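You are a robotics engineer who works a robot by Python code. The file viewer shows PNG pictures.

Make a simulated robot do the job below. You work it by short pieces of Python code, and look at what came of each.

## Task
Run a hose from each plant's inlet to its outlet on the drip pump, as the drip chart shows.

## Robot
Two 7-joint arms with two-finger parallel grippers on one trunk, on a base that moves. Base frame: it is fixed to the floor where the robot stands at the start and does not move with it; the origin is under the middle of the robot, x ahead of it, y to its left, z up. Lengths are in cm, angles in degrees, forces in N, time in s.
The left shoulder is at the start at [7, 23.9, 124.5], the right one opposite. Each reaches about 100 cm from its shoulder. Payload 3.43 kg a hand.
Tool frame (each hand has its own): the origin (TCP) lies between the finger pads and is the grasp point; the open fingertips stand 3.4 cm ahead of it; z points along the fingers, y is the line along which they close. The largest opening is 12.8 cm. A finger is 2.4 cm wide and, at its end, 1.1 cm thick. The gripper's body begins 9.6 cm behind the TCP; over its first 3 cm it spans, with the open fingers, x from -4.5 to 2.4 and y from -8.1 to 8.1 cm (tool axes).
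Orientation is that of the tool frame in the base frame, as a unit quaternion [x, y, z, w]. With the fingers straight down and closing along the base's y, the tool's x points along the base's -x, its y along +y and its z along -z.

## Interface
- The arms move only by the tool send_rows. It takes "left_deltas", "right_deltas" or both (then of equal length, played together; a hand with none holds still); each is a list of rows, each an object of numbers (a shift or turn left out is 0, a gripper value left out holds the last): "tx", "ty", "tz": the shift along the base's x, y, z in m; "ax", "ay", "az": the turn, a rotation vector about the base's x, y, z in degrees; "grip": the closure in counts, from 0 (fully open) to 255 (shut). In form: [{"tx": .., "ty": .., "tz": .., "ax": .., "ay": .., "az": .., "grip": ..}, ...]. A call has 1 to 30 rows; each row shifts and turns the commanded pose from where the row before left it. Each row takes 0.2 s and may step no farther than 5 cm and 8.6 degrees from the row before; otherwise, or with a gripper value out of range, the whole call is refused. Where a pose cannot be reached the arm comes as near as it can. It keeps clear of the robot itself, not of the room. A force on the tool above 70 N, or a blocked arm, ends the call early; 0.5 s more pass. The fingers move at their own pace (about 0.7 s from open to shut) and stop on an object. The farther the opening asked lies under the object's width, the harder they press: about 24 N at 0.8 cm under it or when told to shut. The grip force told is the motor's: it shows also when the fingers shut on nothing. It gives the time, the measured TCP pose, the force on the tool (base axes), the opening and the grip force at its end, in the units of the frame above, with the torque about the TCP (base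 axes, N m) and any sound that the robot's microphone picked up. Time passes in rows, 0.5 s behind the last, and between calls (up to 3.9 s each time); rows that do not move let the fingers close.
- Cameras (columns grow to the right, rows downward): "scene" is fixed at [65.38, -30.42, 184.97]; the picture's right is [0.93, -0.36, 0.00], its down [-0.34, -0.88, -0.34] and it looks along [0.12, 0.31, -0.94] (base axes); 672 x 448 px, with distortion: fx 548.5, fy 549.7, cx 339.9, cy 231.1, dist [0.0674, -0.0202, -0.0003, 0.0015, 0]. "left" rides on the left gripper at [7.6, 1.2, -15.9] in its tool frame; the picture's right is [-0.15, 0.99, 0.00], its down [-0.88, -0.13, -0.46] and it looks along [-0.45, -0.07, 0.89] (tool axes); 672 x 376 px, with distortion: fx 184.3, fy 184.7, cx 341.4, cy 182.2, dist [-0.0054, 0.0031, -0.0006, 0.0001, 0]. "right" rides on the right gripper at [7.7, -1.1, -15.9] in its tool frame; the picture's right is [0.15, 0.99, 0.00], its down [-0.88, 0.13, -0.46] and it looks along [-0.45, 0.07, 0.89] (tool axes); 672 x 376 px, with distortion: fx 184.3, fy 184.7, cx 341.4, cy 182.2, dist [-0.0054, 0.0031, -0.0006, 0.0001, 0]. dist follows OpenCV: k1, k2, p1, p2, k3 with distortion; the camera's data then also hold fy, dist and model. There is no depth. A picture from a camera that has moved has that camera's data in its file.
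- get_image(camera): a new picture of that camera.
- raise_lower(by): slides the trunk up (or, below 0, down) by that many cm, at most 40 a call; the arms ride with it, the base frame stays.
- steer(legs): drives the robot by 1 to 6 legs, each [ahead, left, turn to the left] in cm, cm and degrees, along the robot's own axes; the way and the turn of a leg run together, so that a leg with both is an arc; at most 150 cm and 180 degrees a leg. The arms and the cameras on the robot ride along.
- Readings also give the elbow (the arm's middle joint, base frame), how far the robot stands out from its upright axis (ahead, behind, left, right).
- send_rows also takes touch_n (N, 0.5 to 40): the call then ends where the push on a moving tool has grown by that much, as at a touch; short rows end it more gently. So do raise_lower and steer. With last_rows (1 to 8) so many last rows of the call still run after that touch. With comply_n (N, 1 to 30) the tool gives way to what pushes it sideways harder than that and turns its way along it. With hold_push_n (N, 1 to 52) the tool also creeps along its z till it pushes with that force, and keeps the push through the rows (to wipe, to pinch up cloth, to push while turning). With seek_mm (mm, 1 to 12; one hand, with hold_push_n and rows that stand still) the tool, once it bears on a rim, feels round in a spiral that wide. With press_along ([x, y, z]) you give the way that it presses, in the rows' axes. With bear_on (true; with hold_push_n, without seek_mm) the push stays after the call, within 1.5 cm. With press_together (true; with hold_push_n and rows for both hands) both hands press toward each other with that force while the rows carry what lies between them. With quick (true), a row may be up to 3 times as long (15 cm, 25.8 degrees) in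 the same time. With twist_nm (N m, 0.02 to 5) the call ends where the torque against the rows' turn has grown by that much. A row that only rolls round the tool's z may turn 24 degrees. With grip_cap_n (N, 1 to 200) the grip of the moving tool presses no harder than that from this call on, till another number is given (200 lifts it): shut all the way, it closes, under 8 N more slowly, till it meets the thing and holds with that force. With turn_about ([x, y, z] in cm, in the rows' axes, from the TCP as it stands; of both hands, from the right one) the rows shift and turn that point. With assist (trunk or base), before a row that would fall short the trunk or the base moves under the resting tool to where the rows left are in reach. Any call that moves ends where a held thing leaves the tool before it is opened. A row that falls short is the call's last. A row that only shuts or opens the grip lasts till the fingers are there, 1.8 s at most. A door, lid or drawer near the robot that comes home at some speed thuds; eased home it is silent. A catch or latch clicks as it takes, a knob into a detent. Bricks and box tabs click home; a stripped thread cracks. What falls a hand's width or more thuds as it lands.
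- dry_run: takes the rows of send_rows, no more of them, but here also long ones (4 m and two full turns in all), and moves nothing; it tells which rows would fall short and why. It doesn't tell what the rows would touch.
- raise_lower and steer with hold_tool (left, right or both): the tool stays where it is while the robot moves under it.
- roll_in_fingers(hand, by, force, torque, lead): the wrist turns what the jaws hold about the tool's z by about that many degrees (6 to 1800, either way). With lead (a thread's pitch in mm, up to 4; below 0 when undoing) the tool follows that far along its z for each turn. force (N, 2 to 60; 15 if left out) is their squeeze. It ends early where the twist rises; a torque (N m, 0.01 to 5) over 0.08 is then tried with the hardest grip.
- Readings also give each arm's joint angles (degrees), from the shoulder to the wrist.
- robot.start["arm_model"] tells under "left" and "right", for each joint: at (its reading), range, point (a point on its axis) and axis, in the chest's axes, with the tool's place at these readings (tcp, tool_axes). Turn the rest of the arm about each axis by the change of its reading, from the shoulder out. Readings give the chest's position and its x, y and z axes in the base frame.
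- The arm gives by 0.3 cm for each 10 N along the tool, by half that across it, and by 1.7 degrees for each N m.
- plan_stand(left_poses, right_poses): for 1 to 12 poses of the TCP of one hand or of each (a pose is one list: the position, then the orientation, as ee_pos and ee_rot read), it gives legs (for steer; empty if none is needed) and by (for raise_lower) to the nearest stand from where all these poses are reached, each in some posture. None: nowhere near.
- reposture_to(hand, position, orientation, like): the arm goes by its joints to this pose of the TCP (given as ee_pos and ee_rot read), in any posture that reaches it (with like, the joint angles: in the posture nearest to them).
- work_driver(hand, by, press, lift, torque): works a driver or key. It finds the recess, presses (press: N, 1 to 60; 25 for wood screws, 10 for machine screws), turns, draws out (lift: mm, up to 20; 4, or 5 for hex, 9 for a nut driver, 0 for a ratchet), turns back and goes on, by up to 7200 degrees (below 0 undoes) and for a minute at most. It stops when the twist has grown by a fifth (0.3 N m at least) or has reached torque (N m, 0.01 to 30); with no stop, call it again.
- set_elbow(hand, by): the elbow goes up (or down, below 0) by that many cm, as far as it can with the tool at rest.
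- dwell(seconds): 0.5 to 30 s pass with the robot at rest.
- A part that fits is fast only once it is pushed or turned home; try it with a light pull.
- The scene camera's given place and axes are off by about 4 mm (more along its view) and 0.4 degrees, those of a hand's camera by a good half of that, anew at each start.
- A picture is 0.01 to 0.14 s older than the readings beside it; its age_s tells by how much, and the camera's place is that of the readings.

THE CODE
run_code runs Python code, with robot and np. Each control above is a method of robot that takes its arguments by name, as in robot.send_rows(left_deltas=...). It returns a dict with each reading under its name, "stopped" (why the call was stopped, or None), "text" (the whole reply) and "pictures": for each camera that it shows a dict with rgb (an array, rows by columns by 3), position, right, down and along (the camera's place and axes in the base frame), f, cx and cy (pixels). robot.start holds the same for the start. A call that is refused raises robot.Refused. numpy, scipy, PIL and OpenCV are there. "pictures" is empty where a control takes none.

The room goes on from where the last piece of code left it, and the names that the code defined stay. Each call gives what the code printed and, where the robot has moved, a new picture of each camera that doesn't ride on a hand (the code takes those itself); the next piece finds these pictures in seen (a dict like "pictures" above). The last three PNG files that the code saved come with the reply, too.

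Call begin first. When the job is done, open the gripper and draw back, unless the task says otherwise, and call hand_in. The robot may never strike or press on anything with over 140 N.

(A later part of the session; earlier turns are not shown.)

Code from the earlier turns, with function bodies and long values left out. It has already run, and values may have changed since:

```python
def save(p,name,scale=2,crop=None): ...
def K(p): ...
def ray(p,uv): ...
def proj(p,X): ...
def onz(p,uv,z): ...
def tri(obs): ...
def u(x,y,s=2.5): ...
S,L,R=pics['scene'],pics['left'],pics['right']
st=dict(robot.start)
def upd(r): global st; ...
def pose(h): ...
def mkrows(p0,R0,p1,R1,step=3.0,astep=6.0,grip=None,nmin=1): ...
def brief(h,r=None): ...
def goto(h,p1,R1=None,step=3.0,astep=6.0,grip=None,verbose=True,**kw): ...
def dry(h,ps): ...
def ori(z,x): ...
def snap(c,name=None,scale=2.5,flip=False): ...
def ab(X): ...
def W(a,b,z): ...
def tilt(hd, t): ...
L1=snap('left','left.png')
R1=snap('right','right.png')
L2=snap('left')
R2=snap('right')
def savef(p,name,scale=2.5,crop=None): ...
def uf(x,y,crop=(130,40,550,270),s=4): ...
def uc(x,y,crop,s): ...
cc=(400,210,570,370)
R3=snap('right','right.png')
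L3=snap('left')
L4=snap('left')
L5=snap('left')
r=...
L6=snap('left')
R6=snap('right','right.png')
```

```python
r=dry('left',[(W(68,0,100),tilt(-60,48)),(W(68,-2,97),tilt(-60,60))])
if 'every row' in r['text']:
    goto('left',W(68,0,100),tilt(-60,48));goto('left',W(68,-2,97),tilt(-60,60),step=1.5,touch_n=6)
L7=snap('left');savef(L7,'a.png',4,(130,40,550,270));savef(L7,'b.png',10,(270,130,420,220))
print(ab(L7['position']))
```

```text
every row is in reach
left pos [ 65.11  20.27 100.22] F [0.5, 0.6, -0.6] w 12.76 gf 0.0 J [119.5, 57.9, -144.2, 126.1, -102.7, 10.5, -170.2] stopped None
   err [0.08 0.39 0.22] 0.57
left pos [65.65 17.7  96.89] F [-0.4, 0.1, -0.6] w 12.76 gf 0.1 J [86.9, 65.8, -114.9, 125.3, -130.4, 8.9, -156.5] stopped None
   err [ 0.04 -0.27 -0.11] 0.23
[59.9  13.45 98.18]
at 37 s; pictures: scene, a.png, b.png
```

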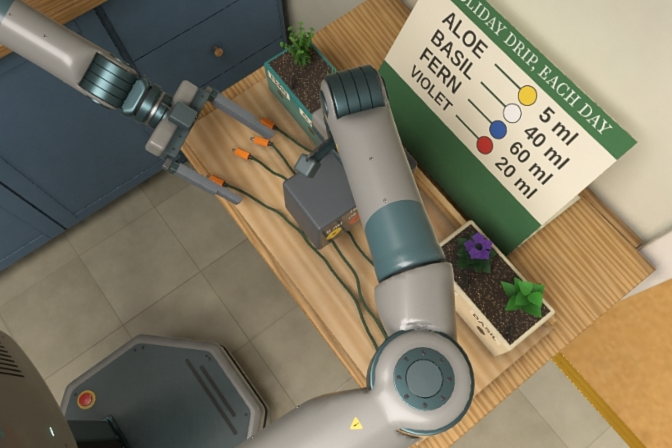

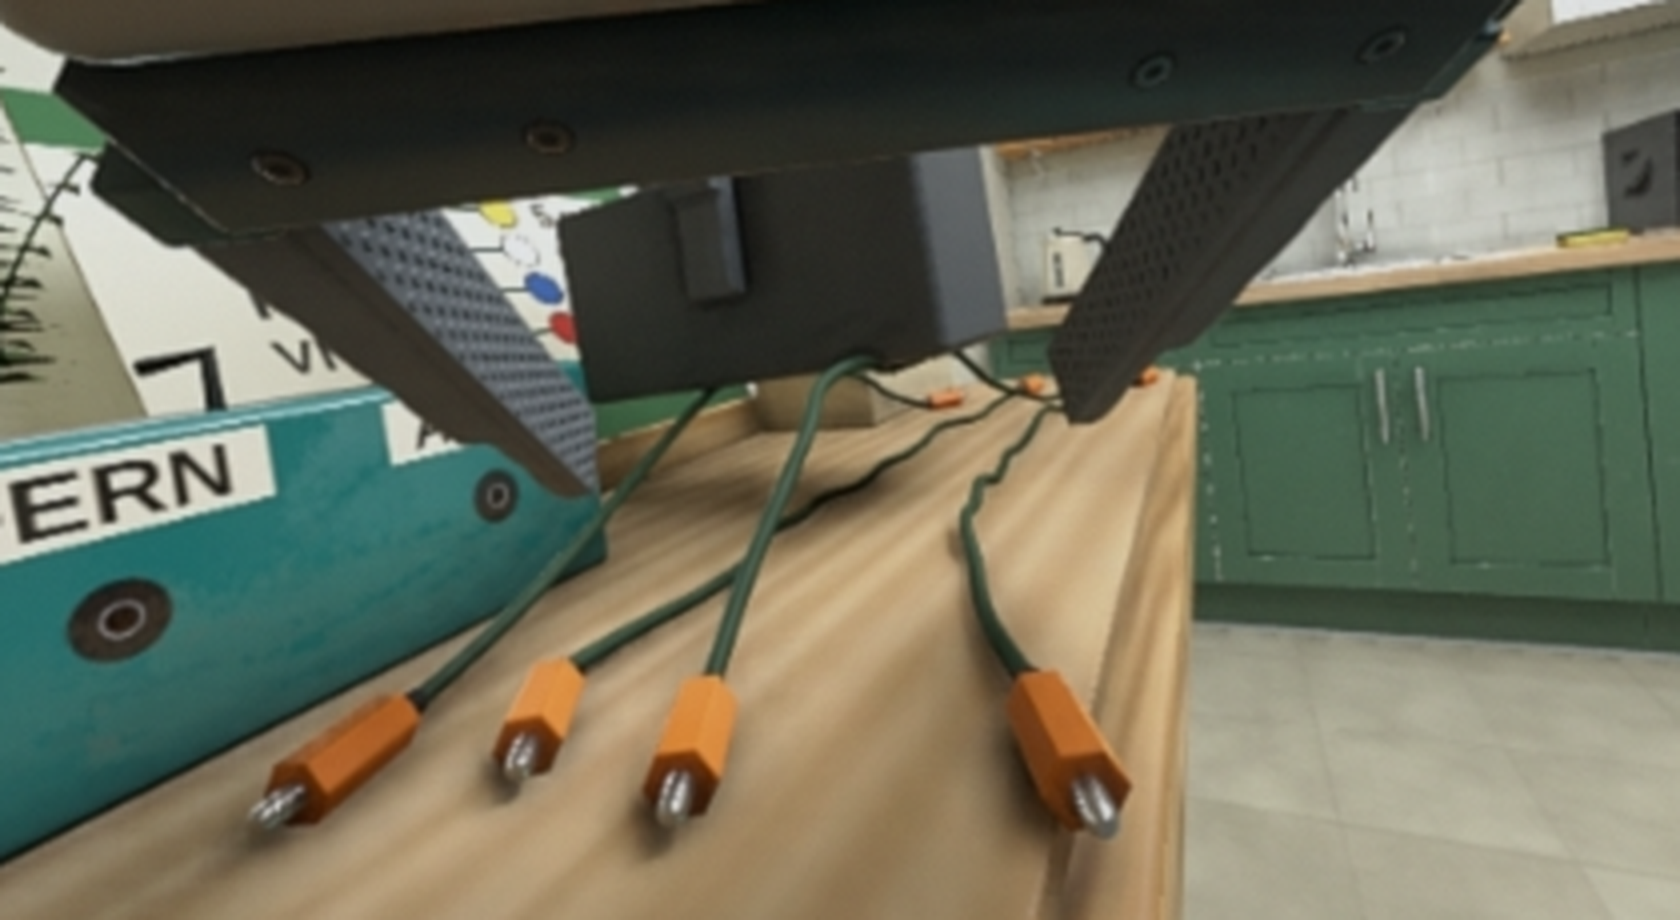

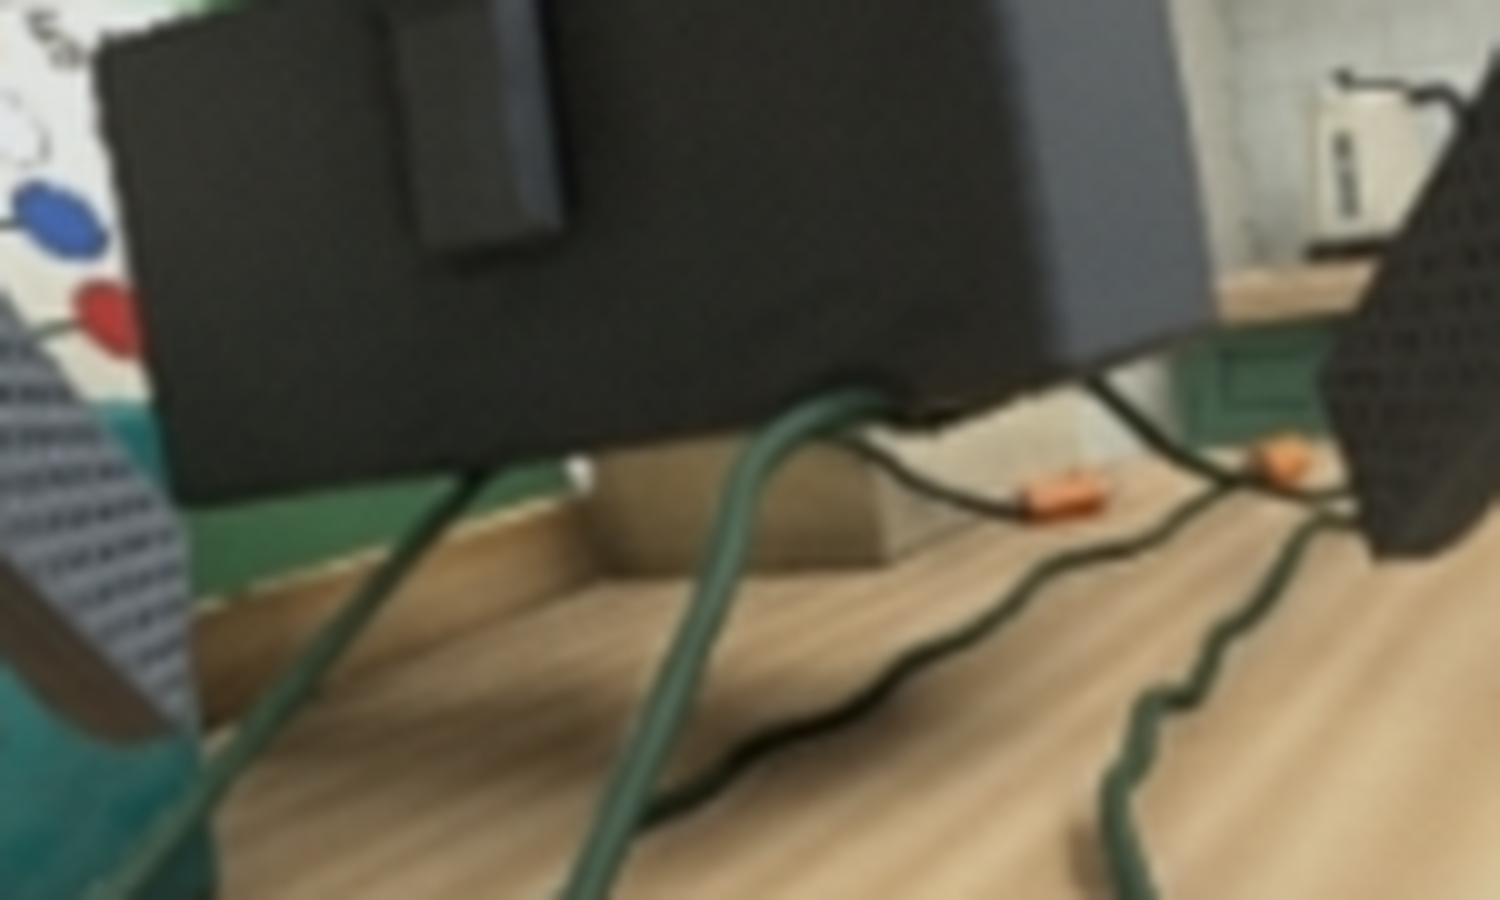

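```python
r=upd(robot.send_rows(right_deltas=[{'tz':0.005}]*10+[{},{}]));brief('right');print(r['right_ft_torque'])
L8=snap('left');savef(L8,'a.png',4,(130,40,550,270))
def gam(p,g=0.55):
    q=dict(p);q['rgb']=(255*(np.asarray(p['rgb'])/255.)**g).astype(np.uint8);return q
savef(gam(L8),'b.png',10,(270,160,420,240))
```

```text
right pos [ 81.07   4.13 107.84] F [-0.5, 0.4, -19.7] w 10.22 gf 24.1 J [94.9, 11.6, -86.5, 79.2, -86.2, 94.9, -110.6] stopped None
[-0.01, 0.02, -0.02]
at 40 s; pictures: scene, a.png, b.png
```

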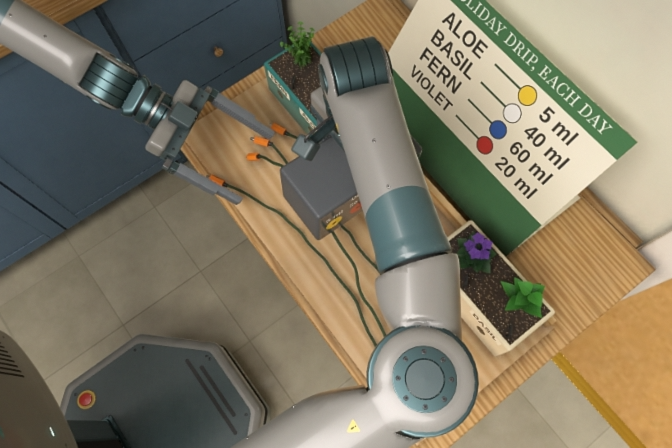

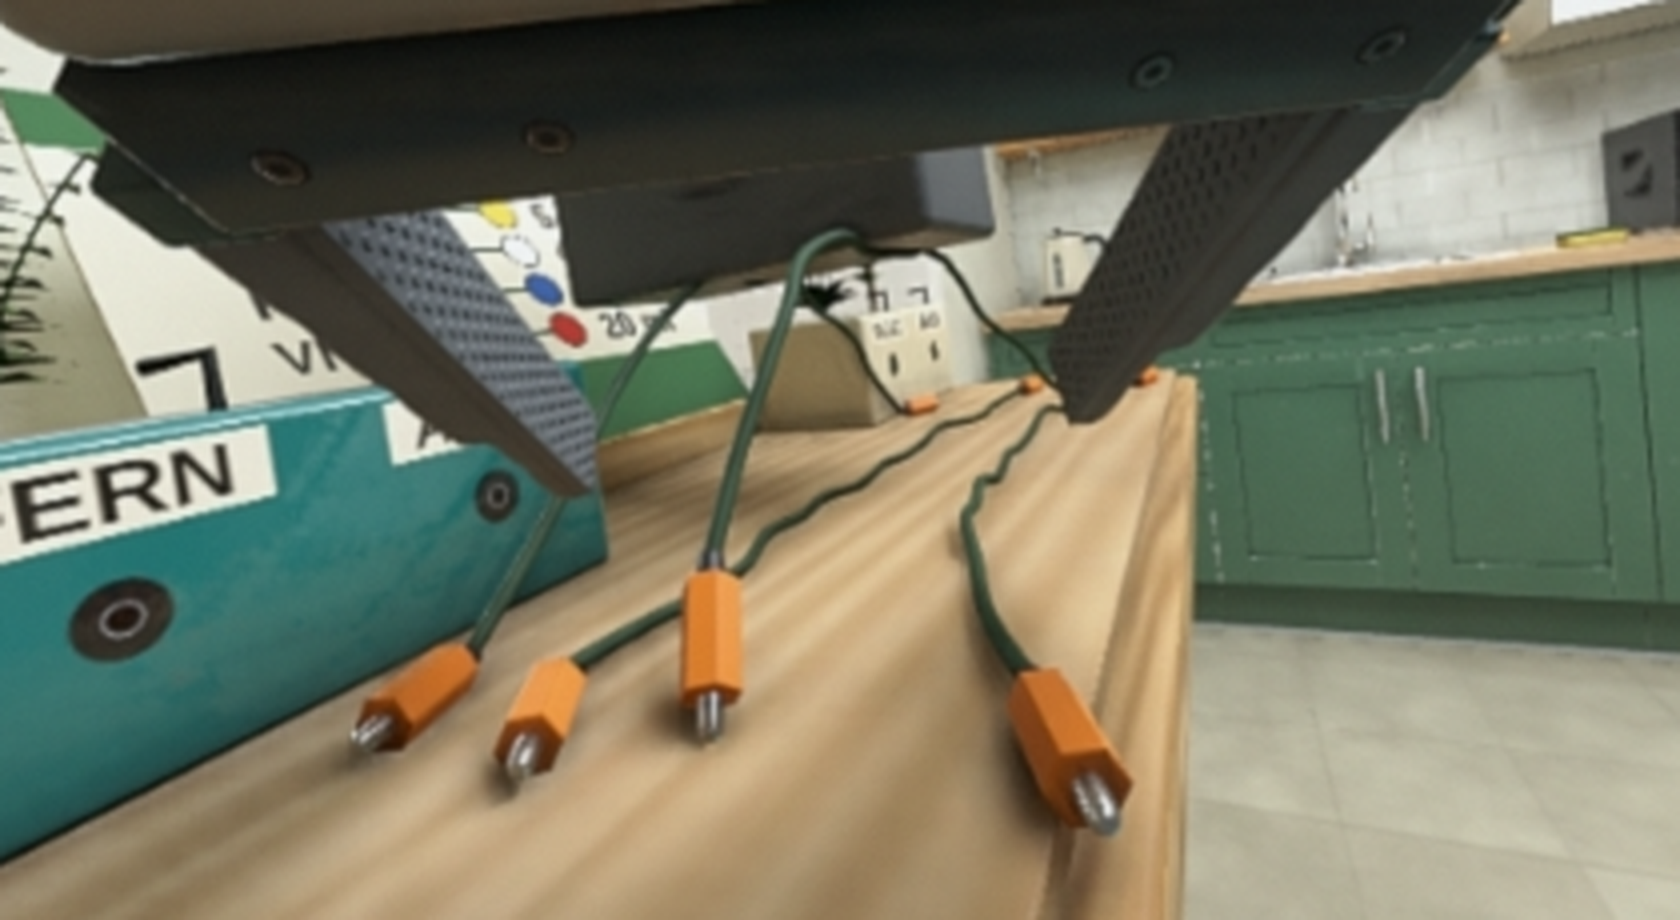

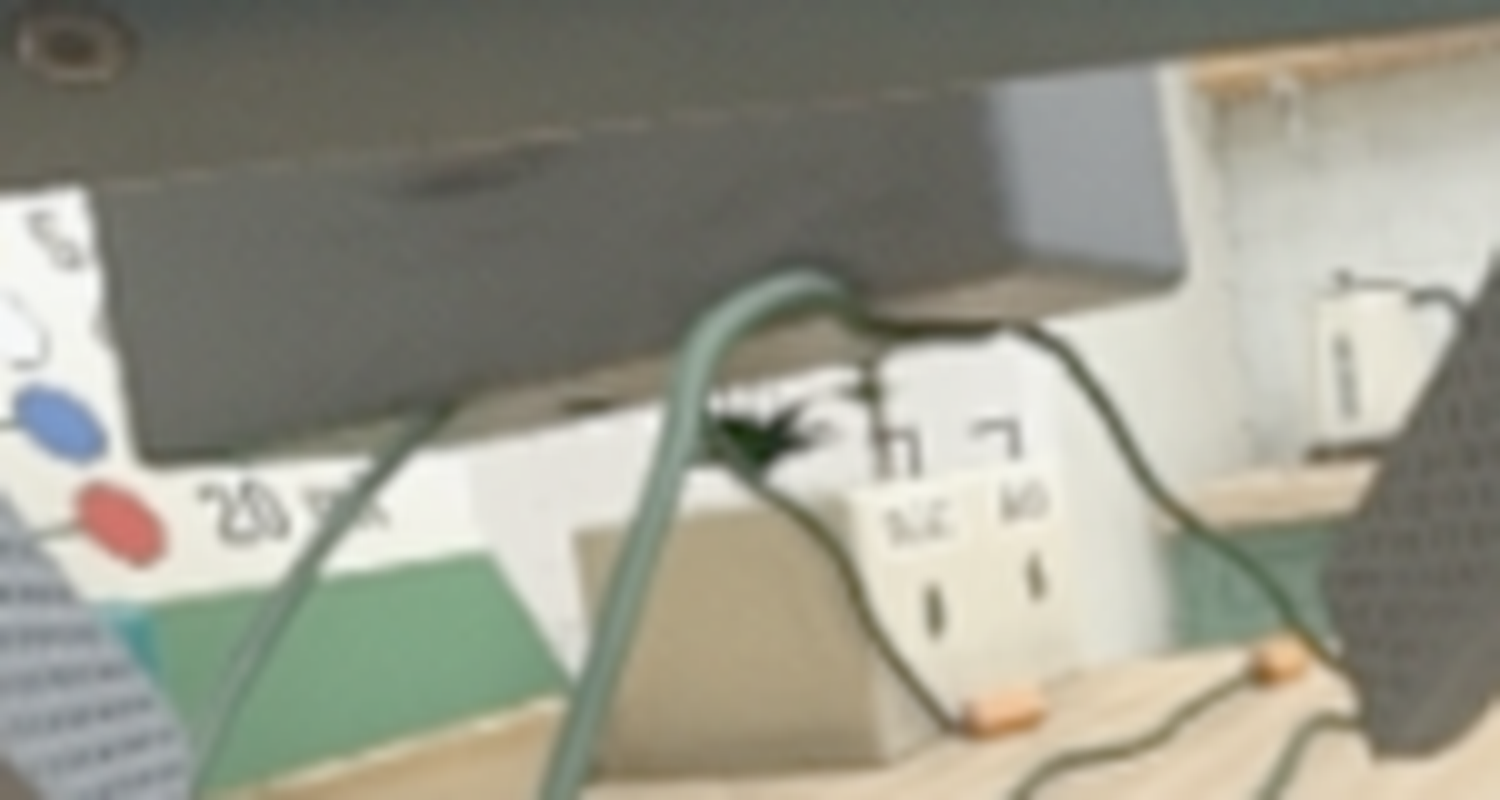

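```python
savef(L8,'a.png',8,(280,50,480,150));savef(L6,'b.png',8,(280,70,430,150));save(R6,'c.png',8,(440,10,560,170))
R8=snap('right')
for n,obs in [('L3 tip',[(L2,uf(590,862)),(L3,uf(690,643))]),('L3 front',[(L2,uf(606,822)),(L3,uf(697,625))]),('L3 rear',[(L2,uf(650,705)),(L3,uf(722,567))]),
   ('L1 front',[(L8,uf(1088,792)),(L6,uf(971,688))]),('L3 front b',[(L8,uf(526,748)),(L6,uf(692,622))]),('teal FL bottom',[(L3,uf(378,698)),(L1,u(860,342))]),('teal FR bottom',[(L3,uf(701,450)),(L8,uf(607,557)),(L2,uf(611,522))])]:
    X,e=tri(obs);print(n,ab(X),e)
```

```text
L3 tip [72.76  4.   90.  ] [0.05, 0.05]
L3 front [73.11  3.08 89.95] [0.02, 0.02]
L3 rear [74.28 -0.22 89.92] [0.01, 0.01]
L1 front [62.17  1.85 89.99] [0.02, 0.02]
L3 front b [73.7   2.97 89.67] [0.02, 0.02]
teal FL bottom [83.11 10.69 89.27] [0.03, 0.03]
teal FR bottom [82.47 -8.87 89.35] [0.07, 0.01, 0.08]
at 40 s; pictures: a.png, b.png, c.png
```

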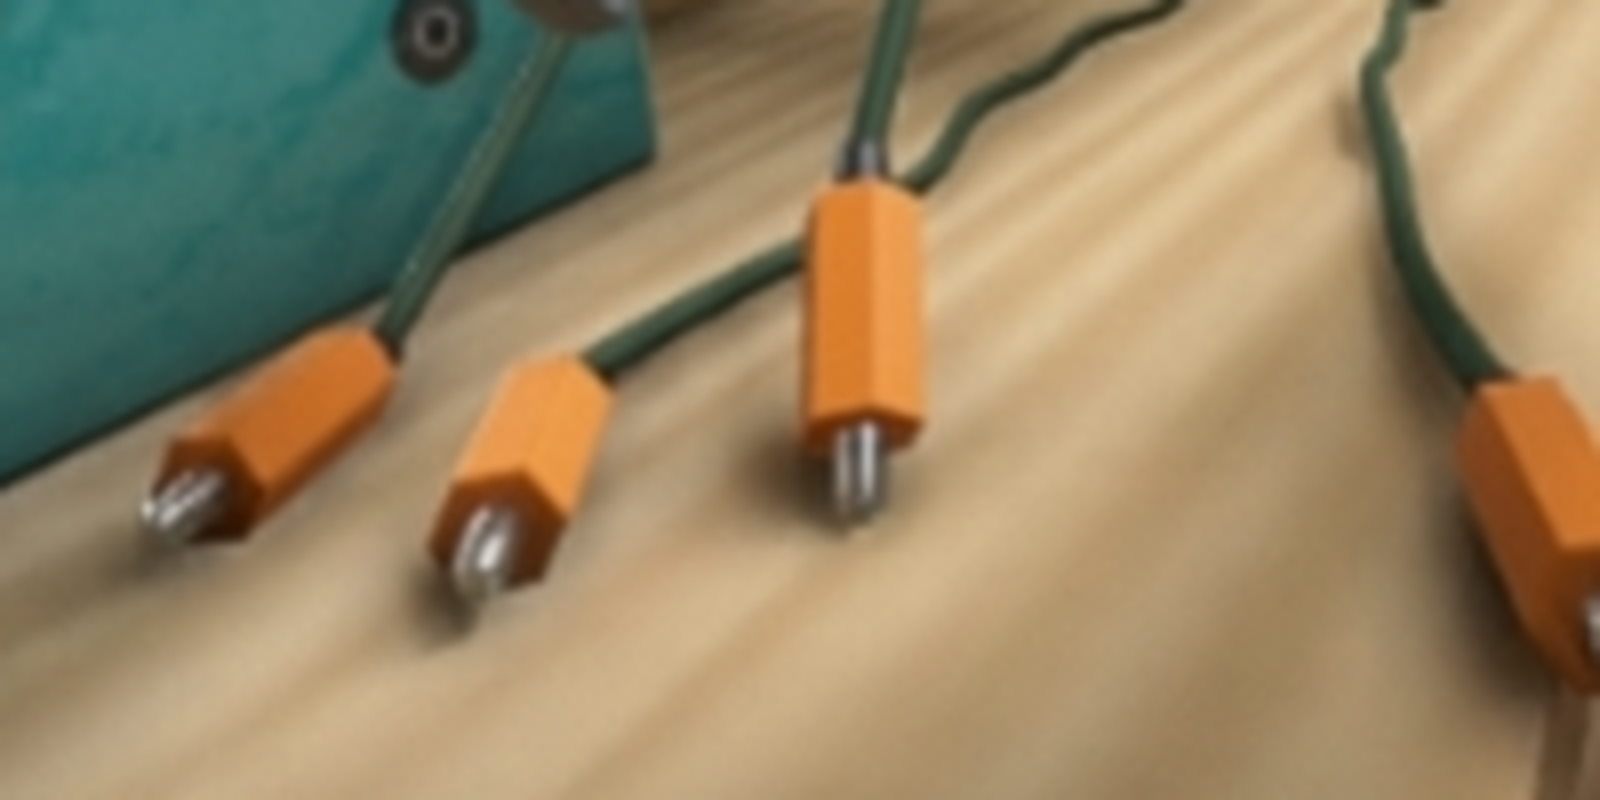

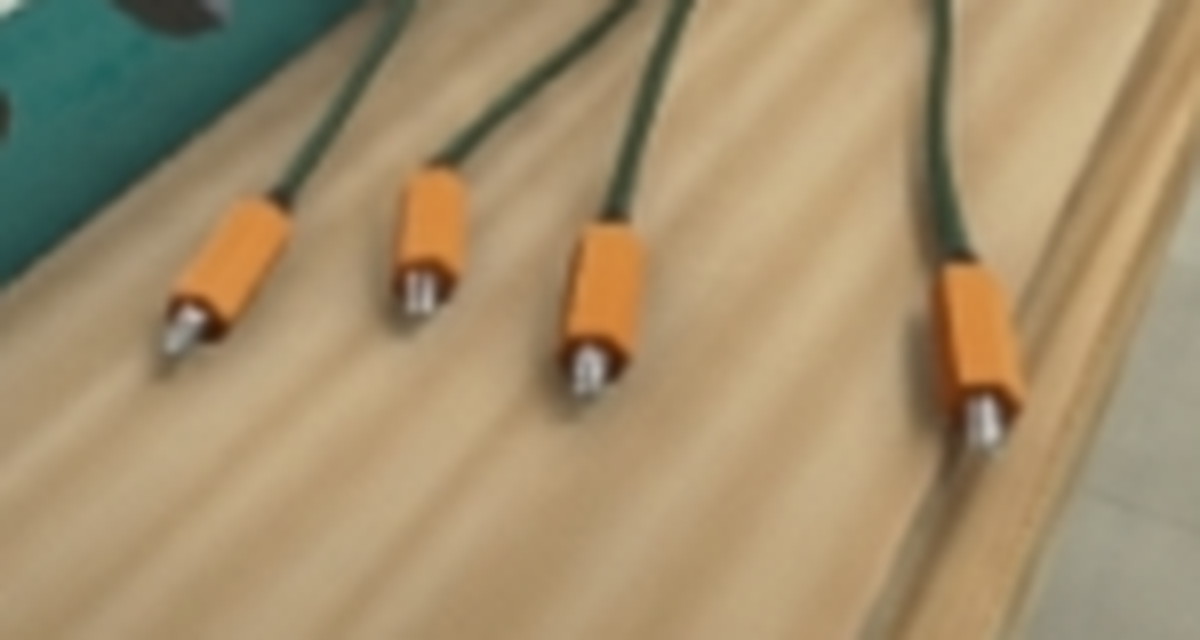

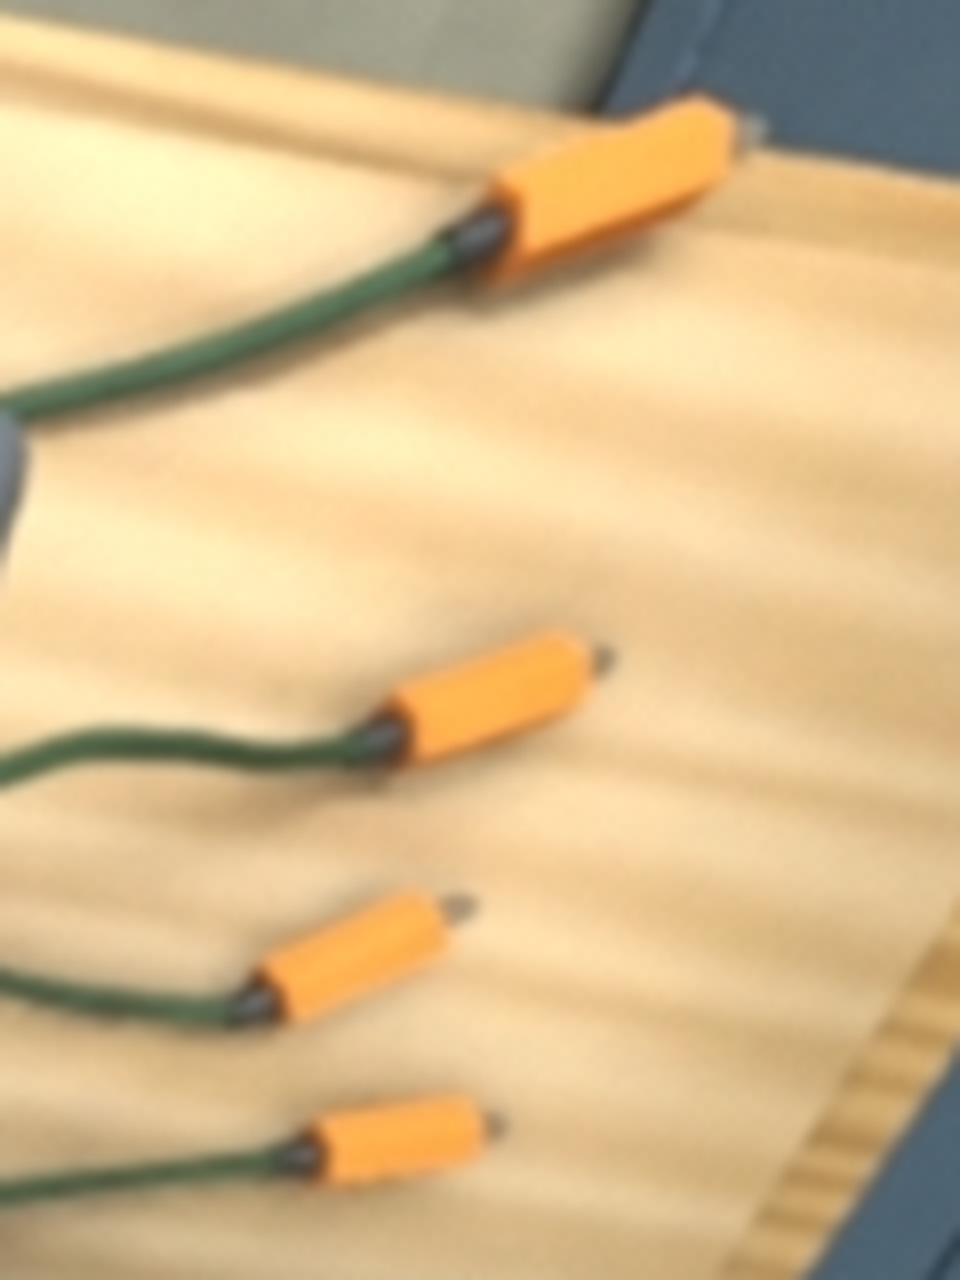

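```python
save(R8,'c.png',8,(420,40,540,170));save(R8,'right.png',2.5)
```

```text
at 40 s; pictures: c.png, right.png
```

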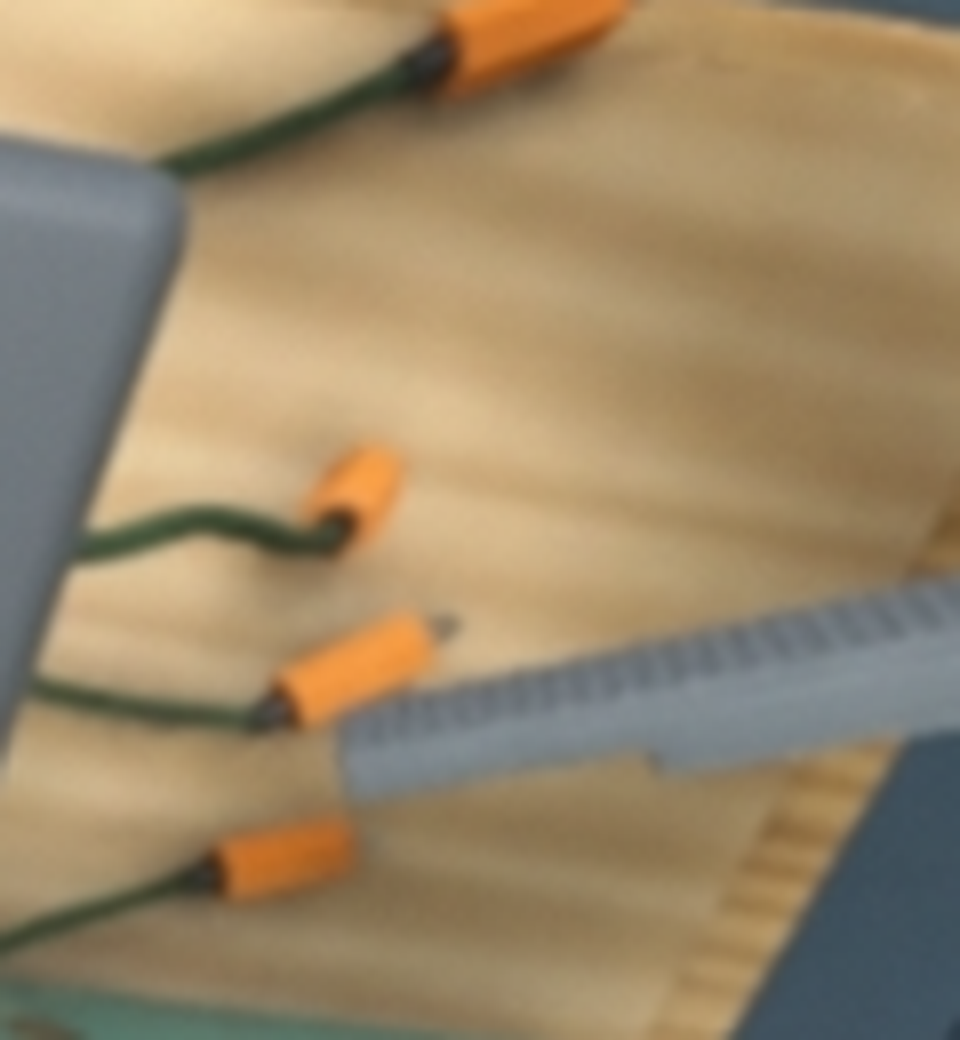

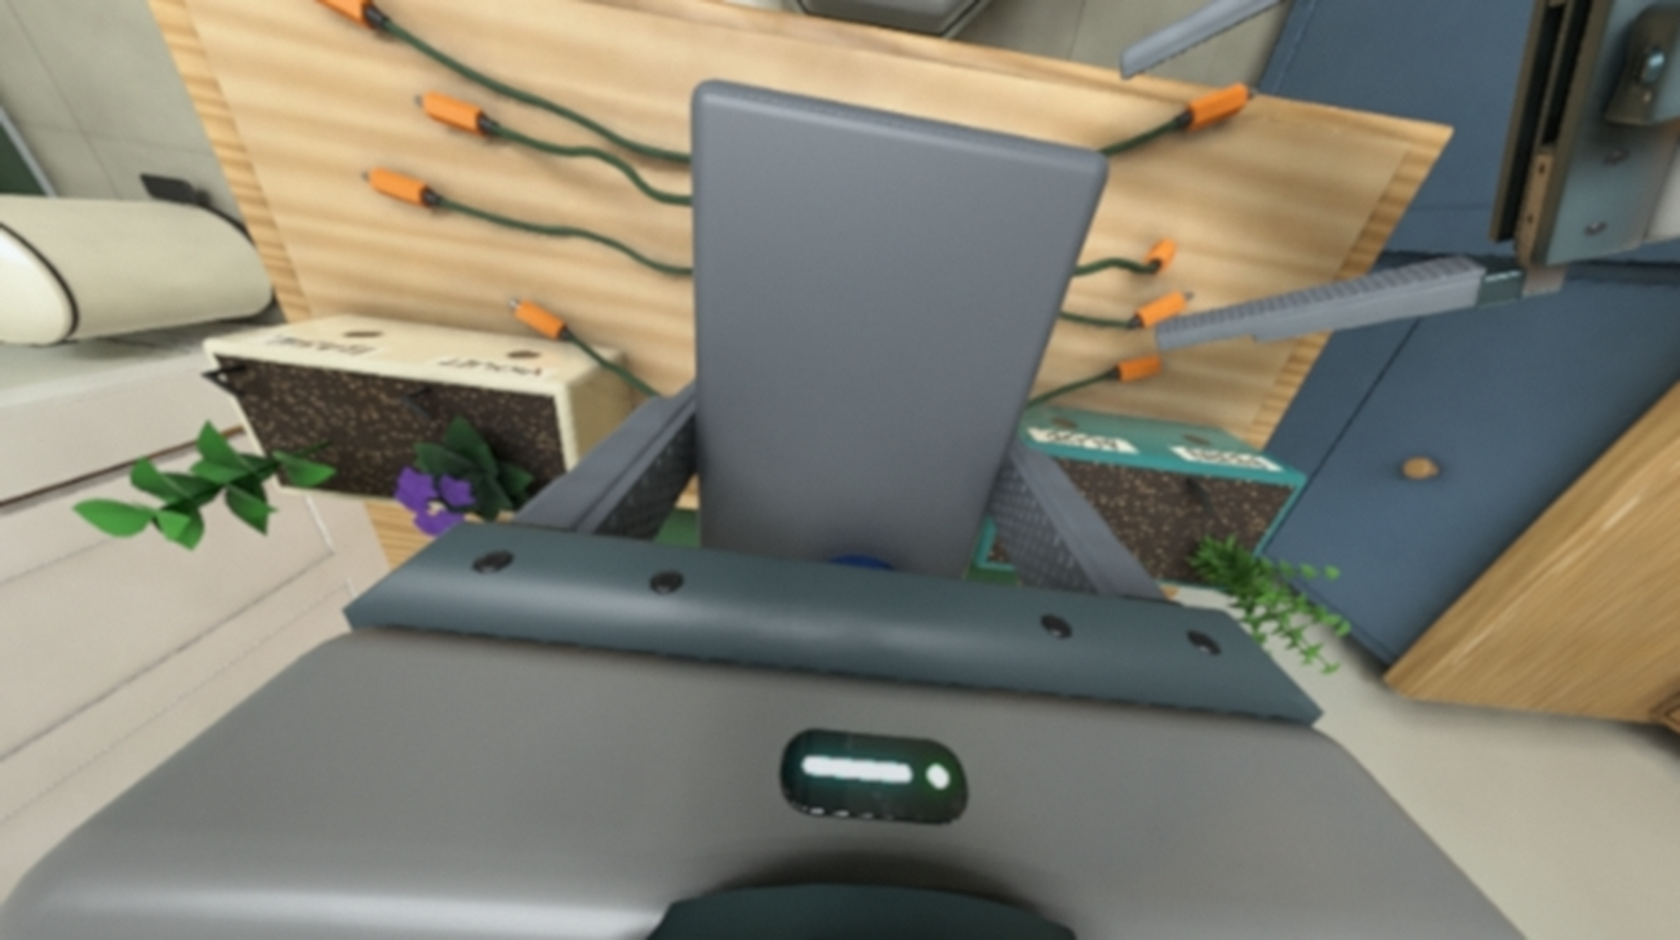

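```python
c1=(280,50,480,150);c2=(420,40,540,170)
P={}
for n,l,r_ in [('L2r',(865,198),(340,522)),('L2f',(862,425),(375,470)),('L4r',(365,365),(220,875)),('L4f',(210,490),(338,847)),('L3r',(560,400),(285,705)),('L3f',(500,530),(420,642))]:
    X,e=tri([(L8,uf(*l,c1,8)),(R8,uc(*r_,c2,8))]);P[n]=ab(X);print(n,ab(X),e)
```

```text
L2r [71.17 -0.95 92.01] [0.04, 0.04]
L2f [70.24  0.66 90.07] [0.1, 0.1]
L4r [78.89  0.62 89.95] [0.08, 0.08]
L4f [78.01  3.31 89.82] [0.0, 0.0]
L3r [75.    0.71 89.89] [0.01, 0.01]
L3f [73.34  3.14 89.91] [0.02, 0.02]
at 40 s; pictures: none, as the robot has not moved
```

```python
def cnt(w): return int(round(255*(1-w/12.8)))
def setgrip(h,w,**kw):
    r=upd(robot.send_rows(**{h+'_deltas':[{'grip':cnt(w)}]},**kw));brief(h);return r
Rg=tilt(-60,44);zt=Rg.apply([0,0,1])
Pc=W(70.7,-0.3,91.1)
r=dry('left',[(Pc-7*zt,Rg),(Pc-2.7*zt,Rg)])
if 'every row' in r['text']:
    setgrip('left',3.8)
    goto('left',Pc-7*zt,Rg,step=1.5)
L9=snap('left');savef(L9,'a.png',4,(130,40,550,270))
```

```text
left hand would fall short: row 1 (row 1: joint 3, 7 at its end (1 is at the shoulder); short by 1.2 cm and 3.0 degrees; another posture of the arm reaches the last pose; with assist the robot looks for a place from which the rows are in reach)
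at 40 s; pictures: scene, a.png
```

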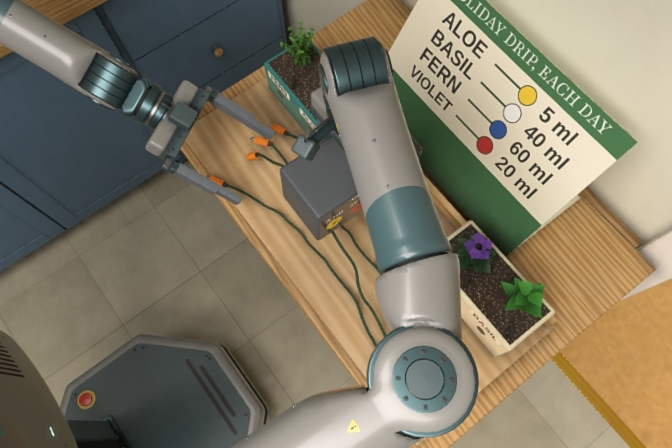

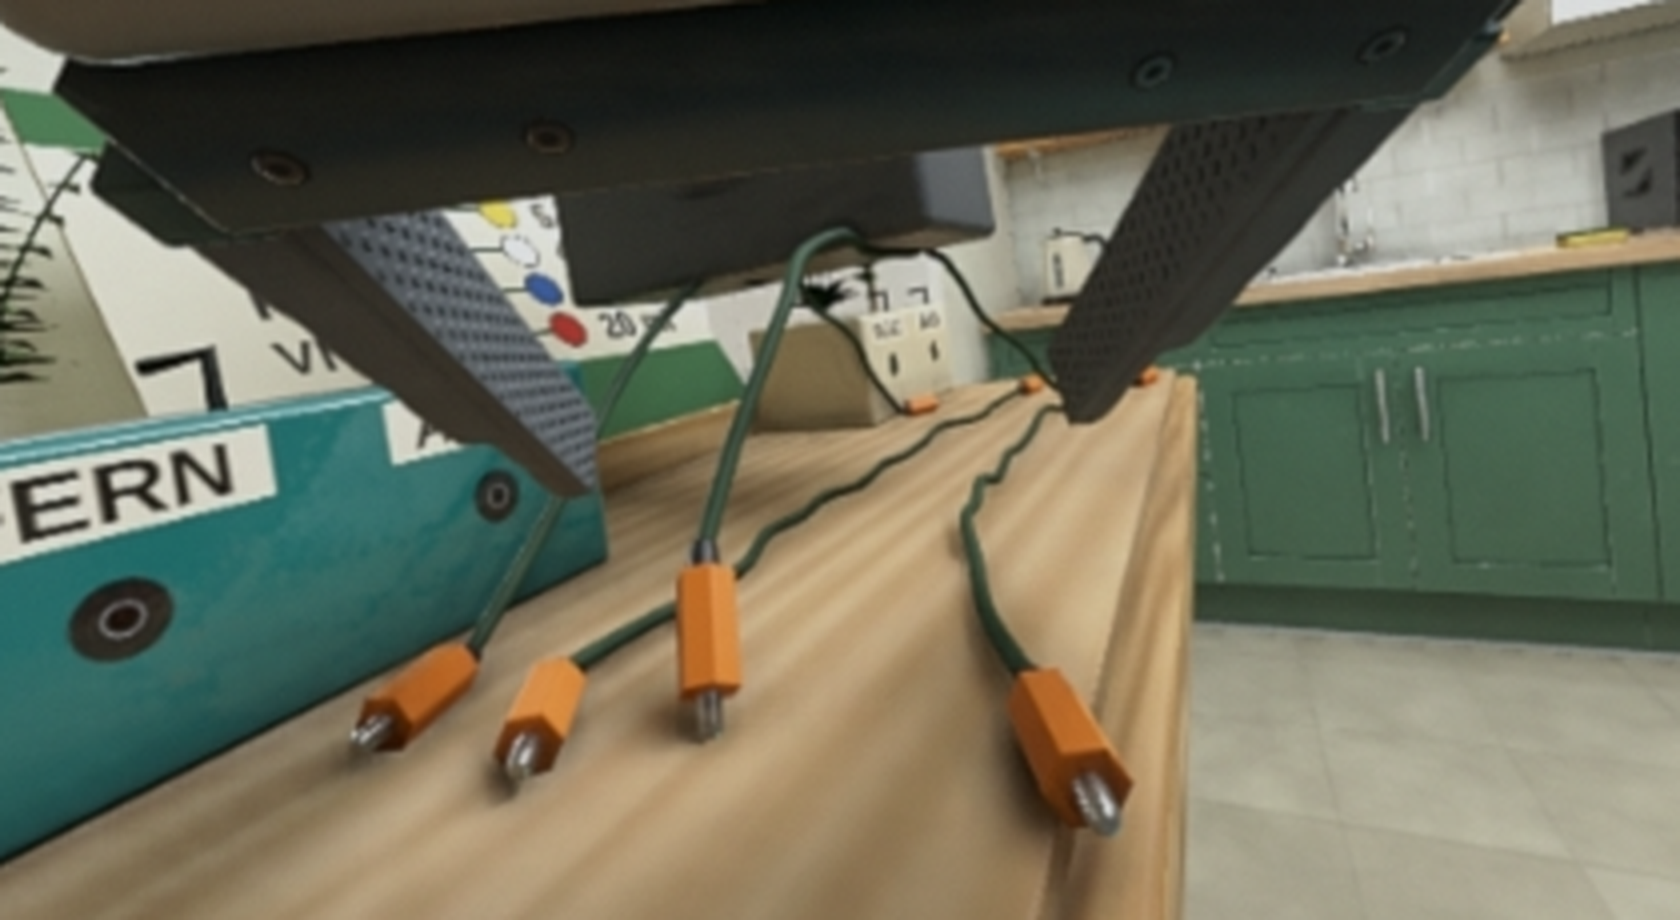

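```python
Pc=W(70.75,-0.15,91.15)
for hd,t in [(-60,50),(-57,50),(-55,52),(-52,52)]:
    Rg=tilt(hd,t);zt=Rg.apply([0,0,1])
    r=dry('left',[(Pc-6*zt,Rg),(Pc-2.7*zt,Rg)])
    if 'every row' in r['text']:
        print(hd,t)
        setgrip('left',3.8)
        goto('left',Pc-6*zt,Rg,step=1.5);break
L9=snap('left');savef(L9,'a.png',4,(130,40,550,270))
```

```text
left hand would fall short: row 1 (row 1: joint 3, 7 at its end (1 is at the shoulder); short by 0.8 cm and 1.0 degrees; another posture of the arm reaches the last pose; with assist the robot looks for a place from which the rows are in reach)
every row is in reach
-57 50
left pos [65.51 17.72 96.9 ] F [0.2, 0.4, 0.3] w 3.86 gf 0.1 J [87.3, 65.8, -115.5, 125.2, -130.0, 8.5, -156.8] stopped None
left pos [64.07 23.35 94.86] F [0.1, -0.4, -0.7] w 3.86 gf 0.0 J [107.3, 64.8, -138.3, 123.4, -115.9, 9.2, -165.6] stopped None
   err [-0.11 -0.15 -0.15] 0.13
at 43 s; pictures: scene, a.png
```

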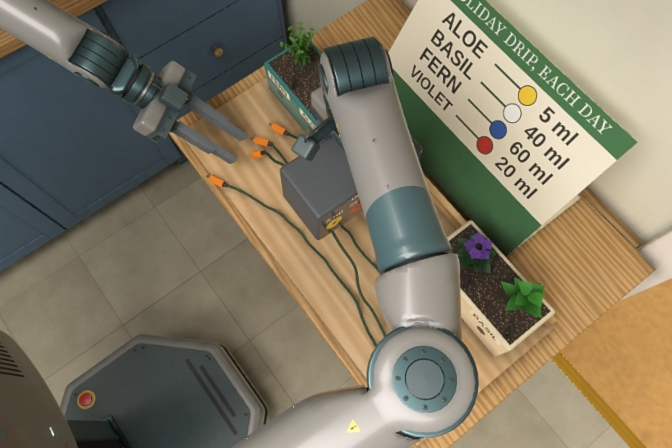

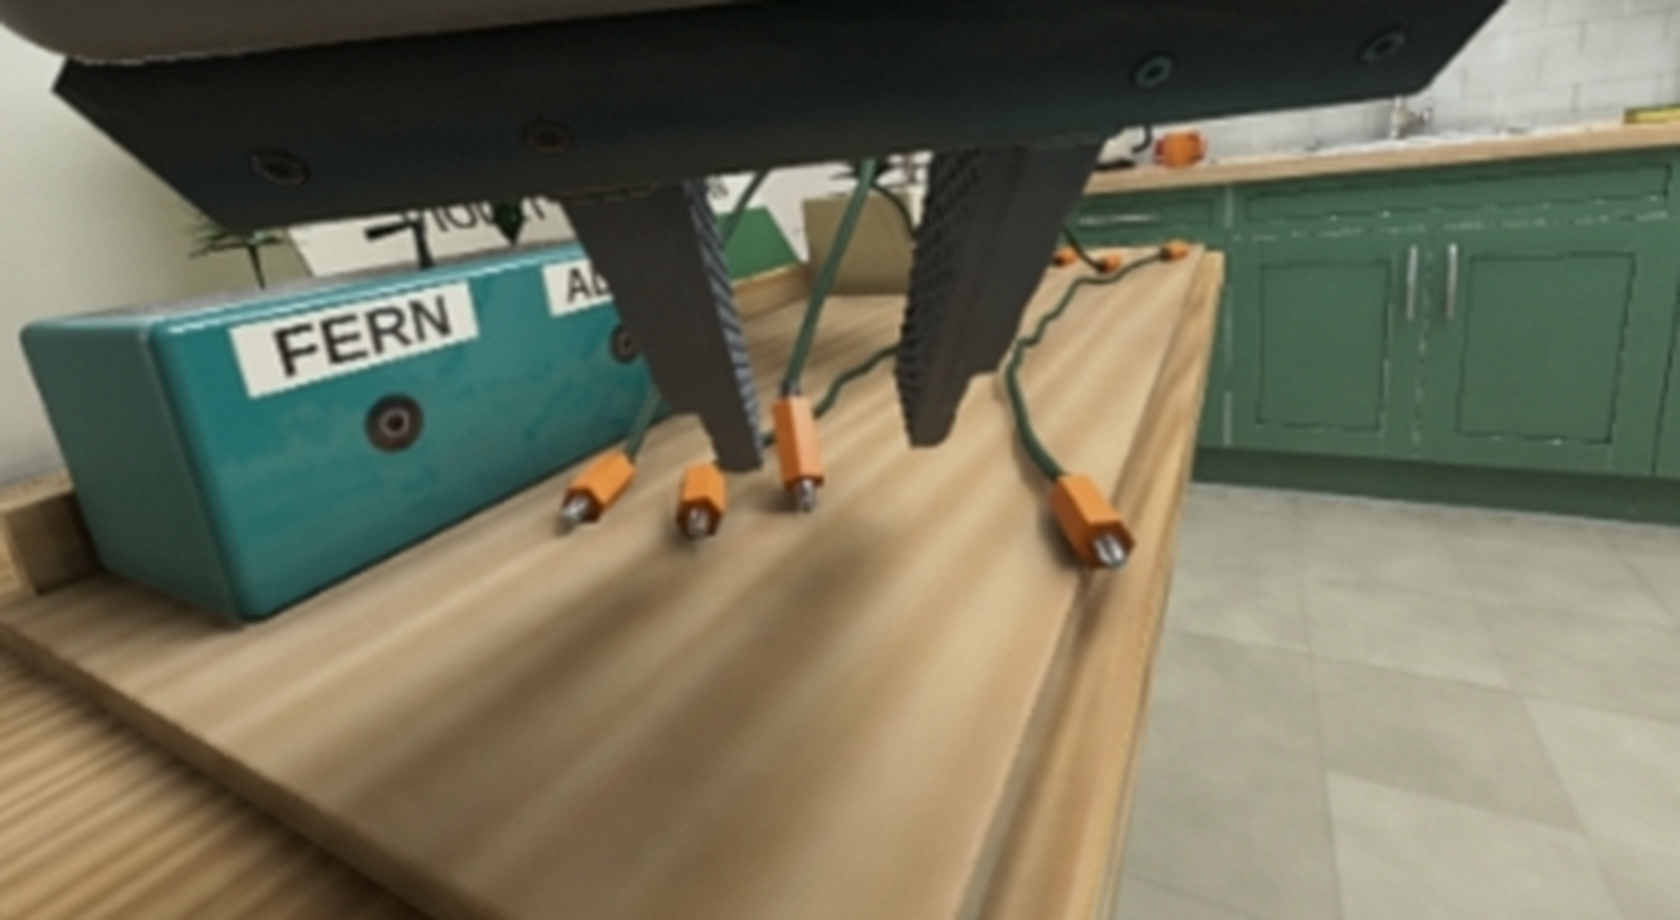

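```python
print(proj(L9,Pc),uf(799,442))
o,d=ray(L9,uf(799,442));Pc2=o+d*((Pc-o)@d);print(ab(Pc2))
r=goto('left',Pc2-2.7*zt,Rg,step=0.6,touch_n=3)
L10=snap('left');savef(L10,'a.png',4,(130,40,550,270))
if not r['stopped']:
    setgrip('left',0)
L11=snap('left');savef(L11,'b.png',4,(130,40,550,270))
```

```text
[342.91 159.13] (349.625, 158.875)
[71.47  0.28 91.23]
left pos [66.24 22.69 93.51] F [-0.3, -0.5, 1.5] w 3.85 gf 0.0 J [101.7, 62.2, -133.2, 120.2, -118.3, 9.4, -163.1] stopped stopped in row 6 (left hand): the force on the tool changed by as much as was asked; the commanded pose now lies on the row's line, as far along as the tool got
   err [-0.44  0.2   0.55] 0.07
at 45 s; pictures: scene, a.png, b.png
```

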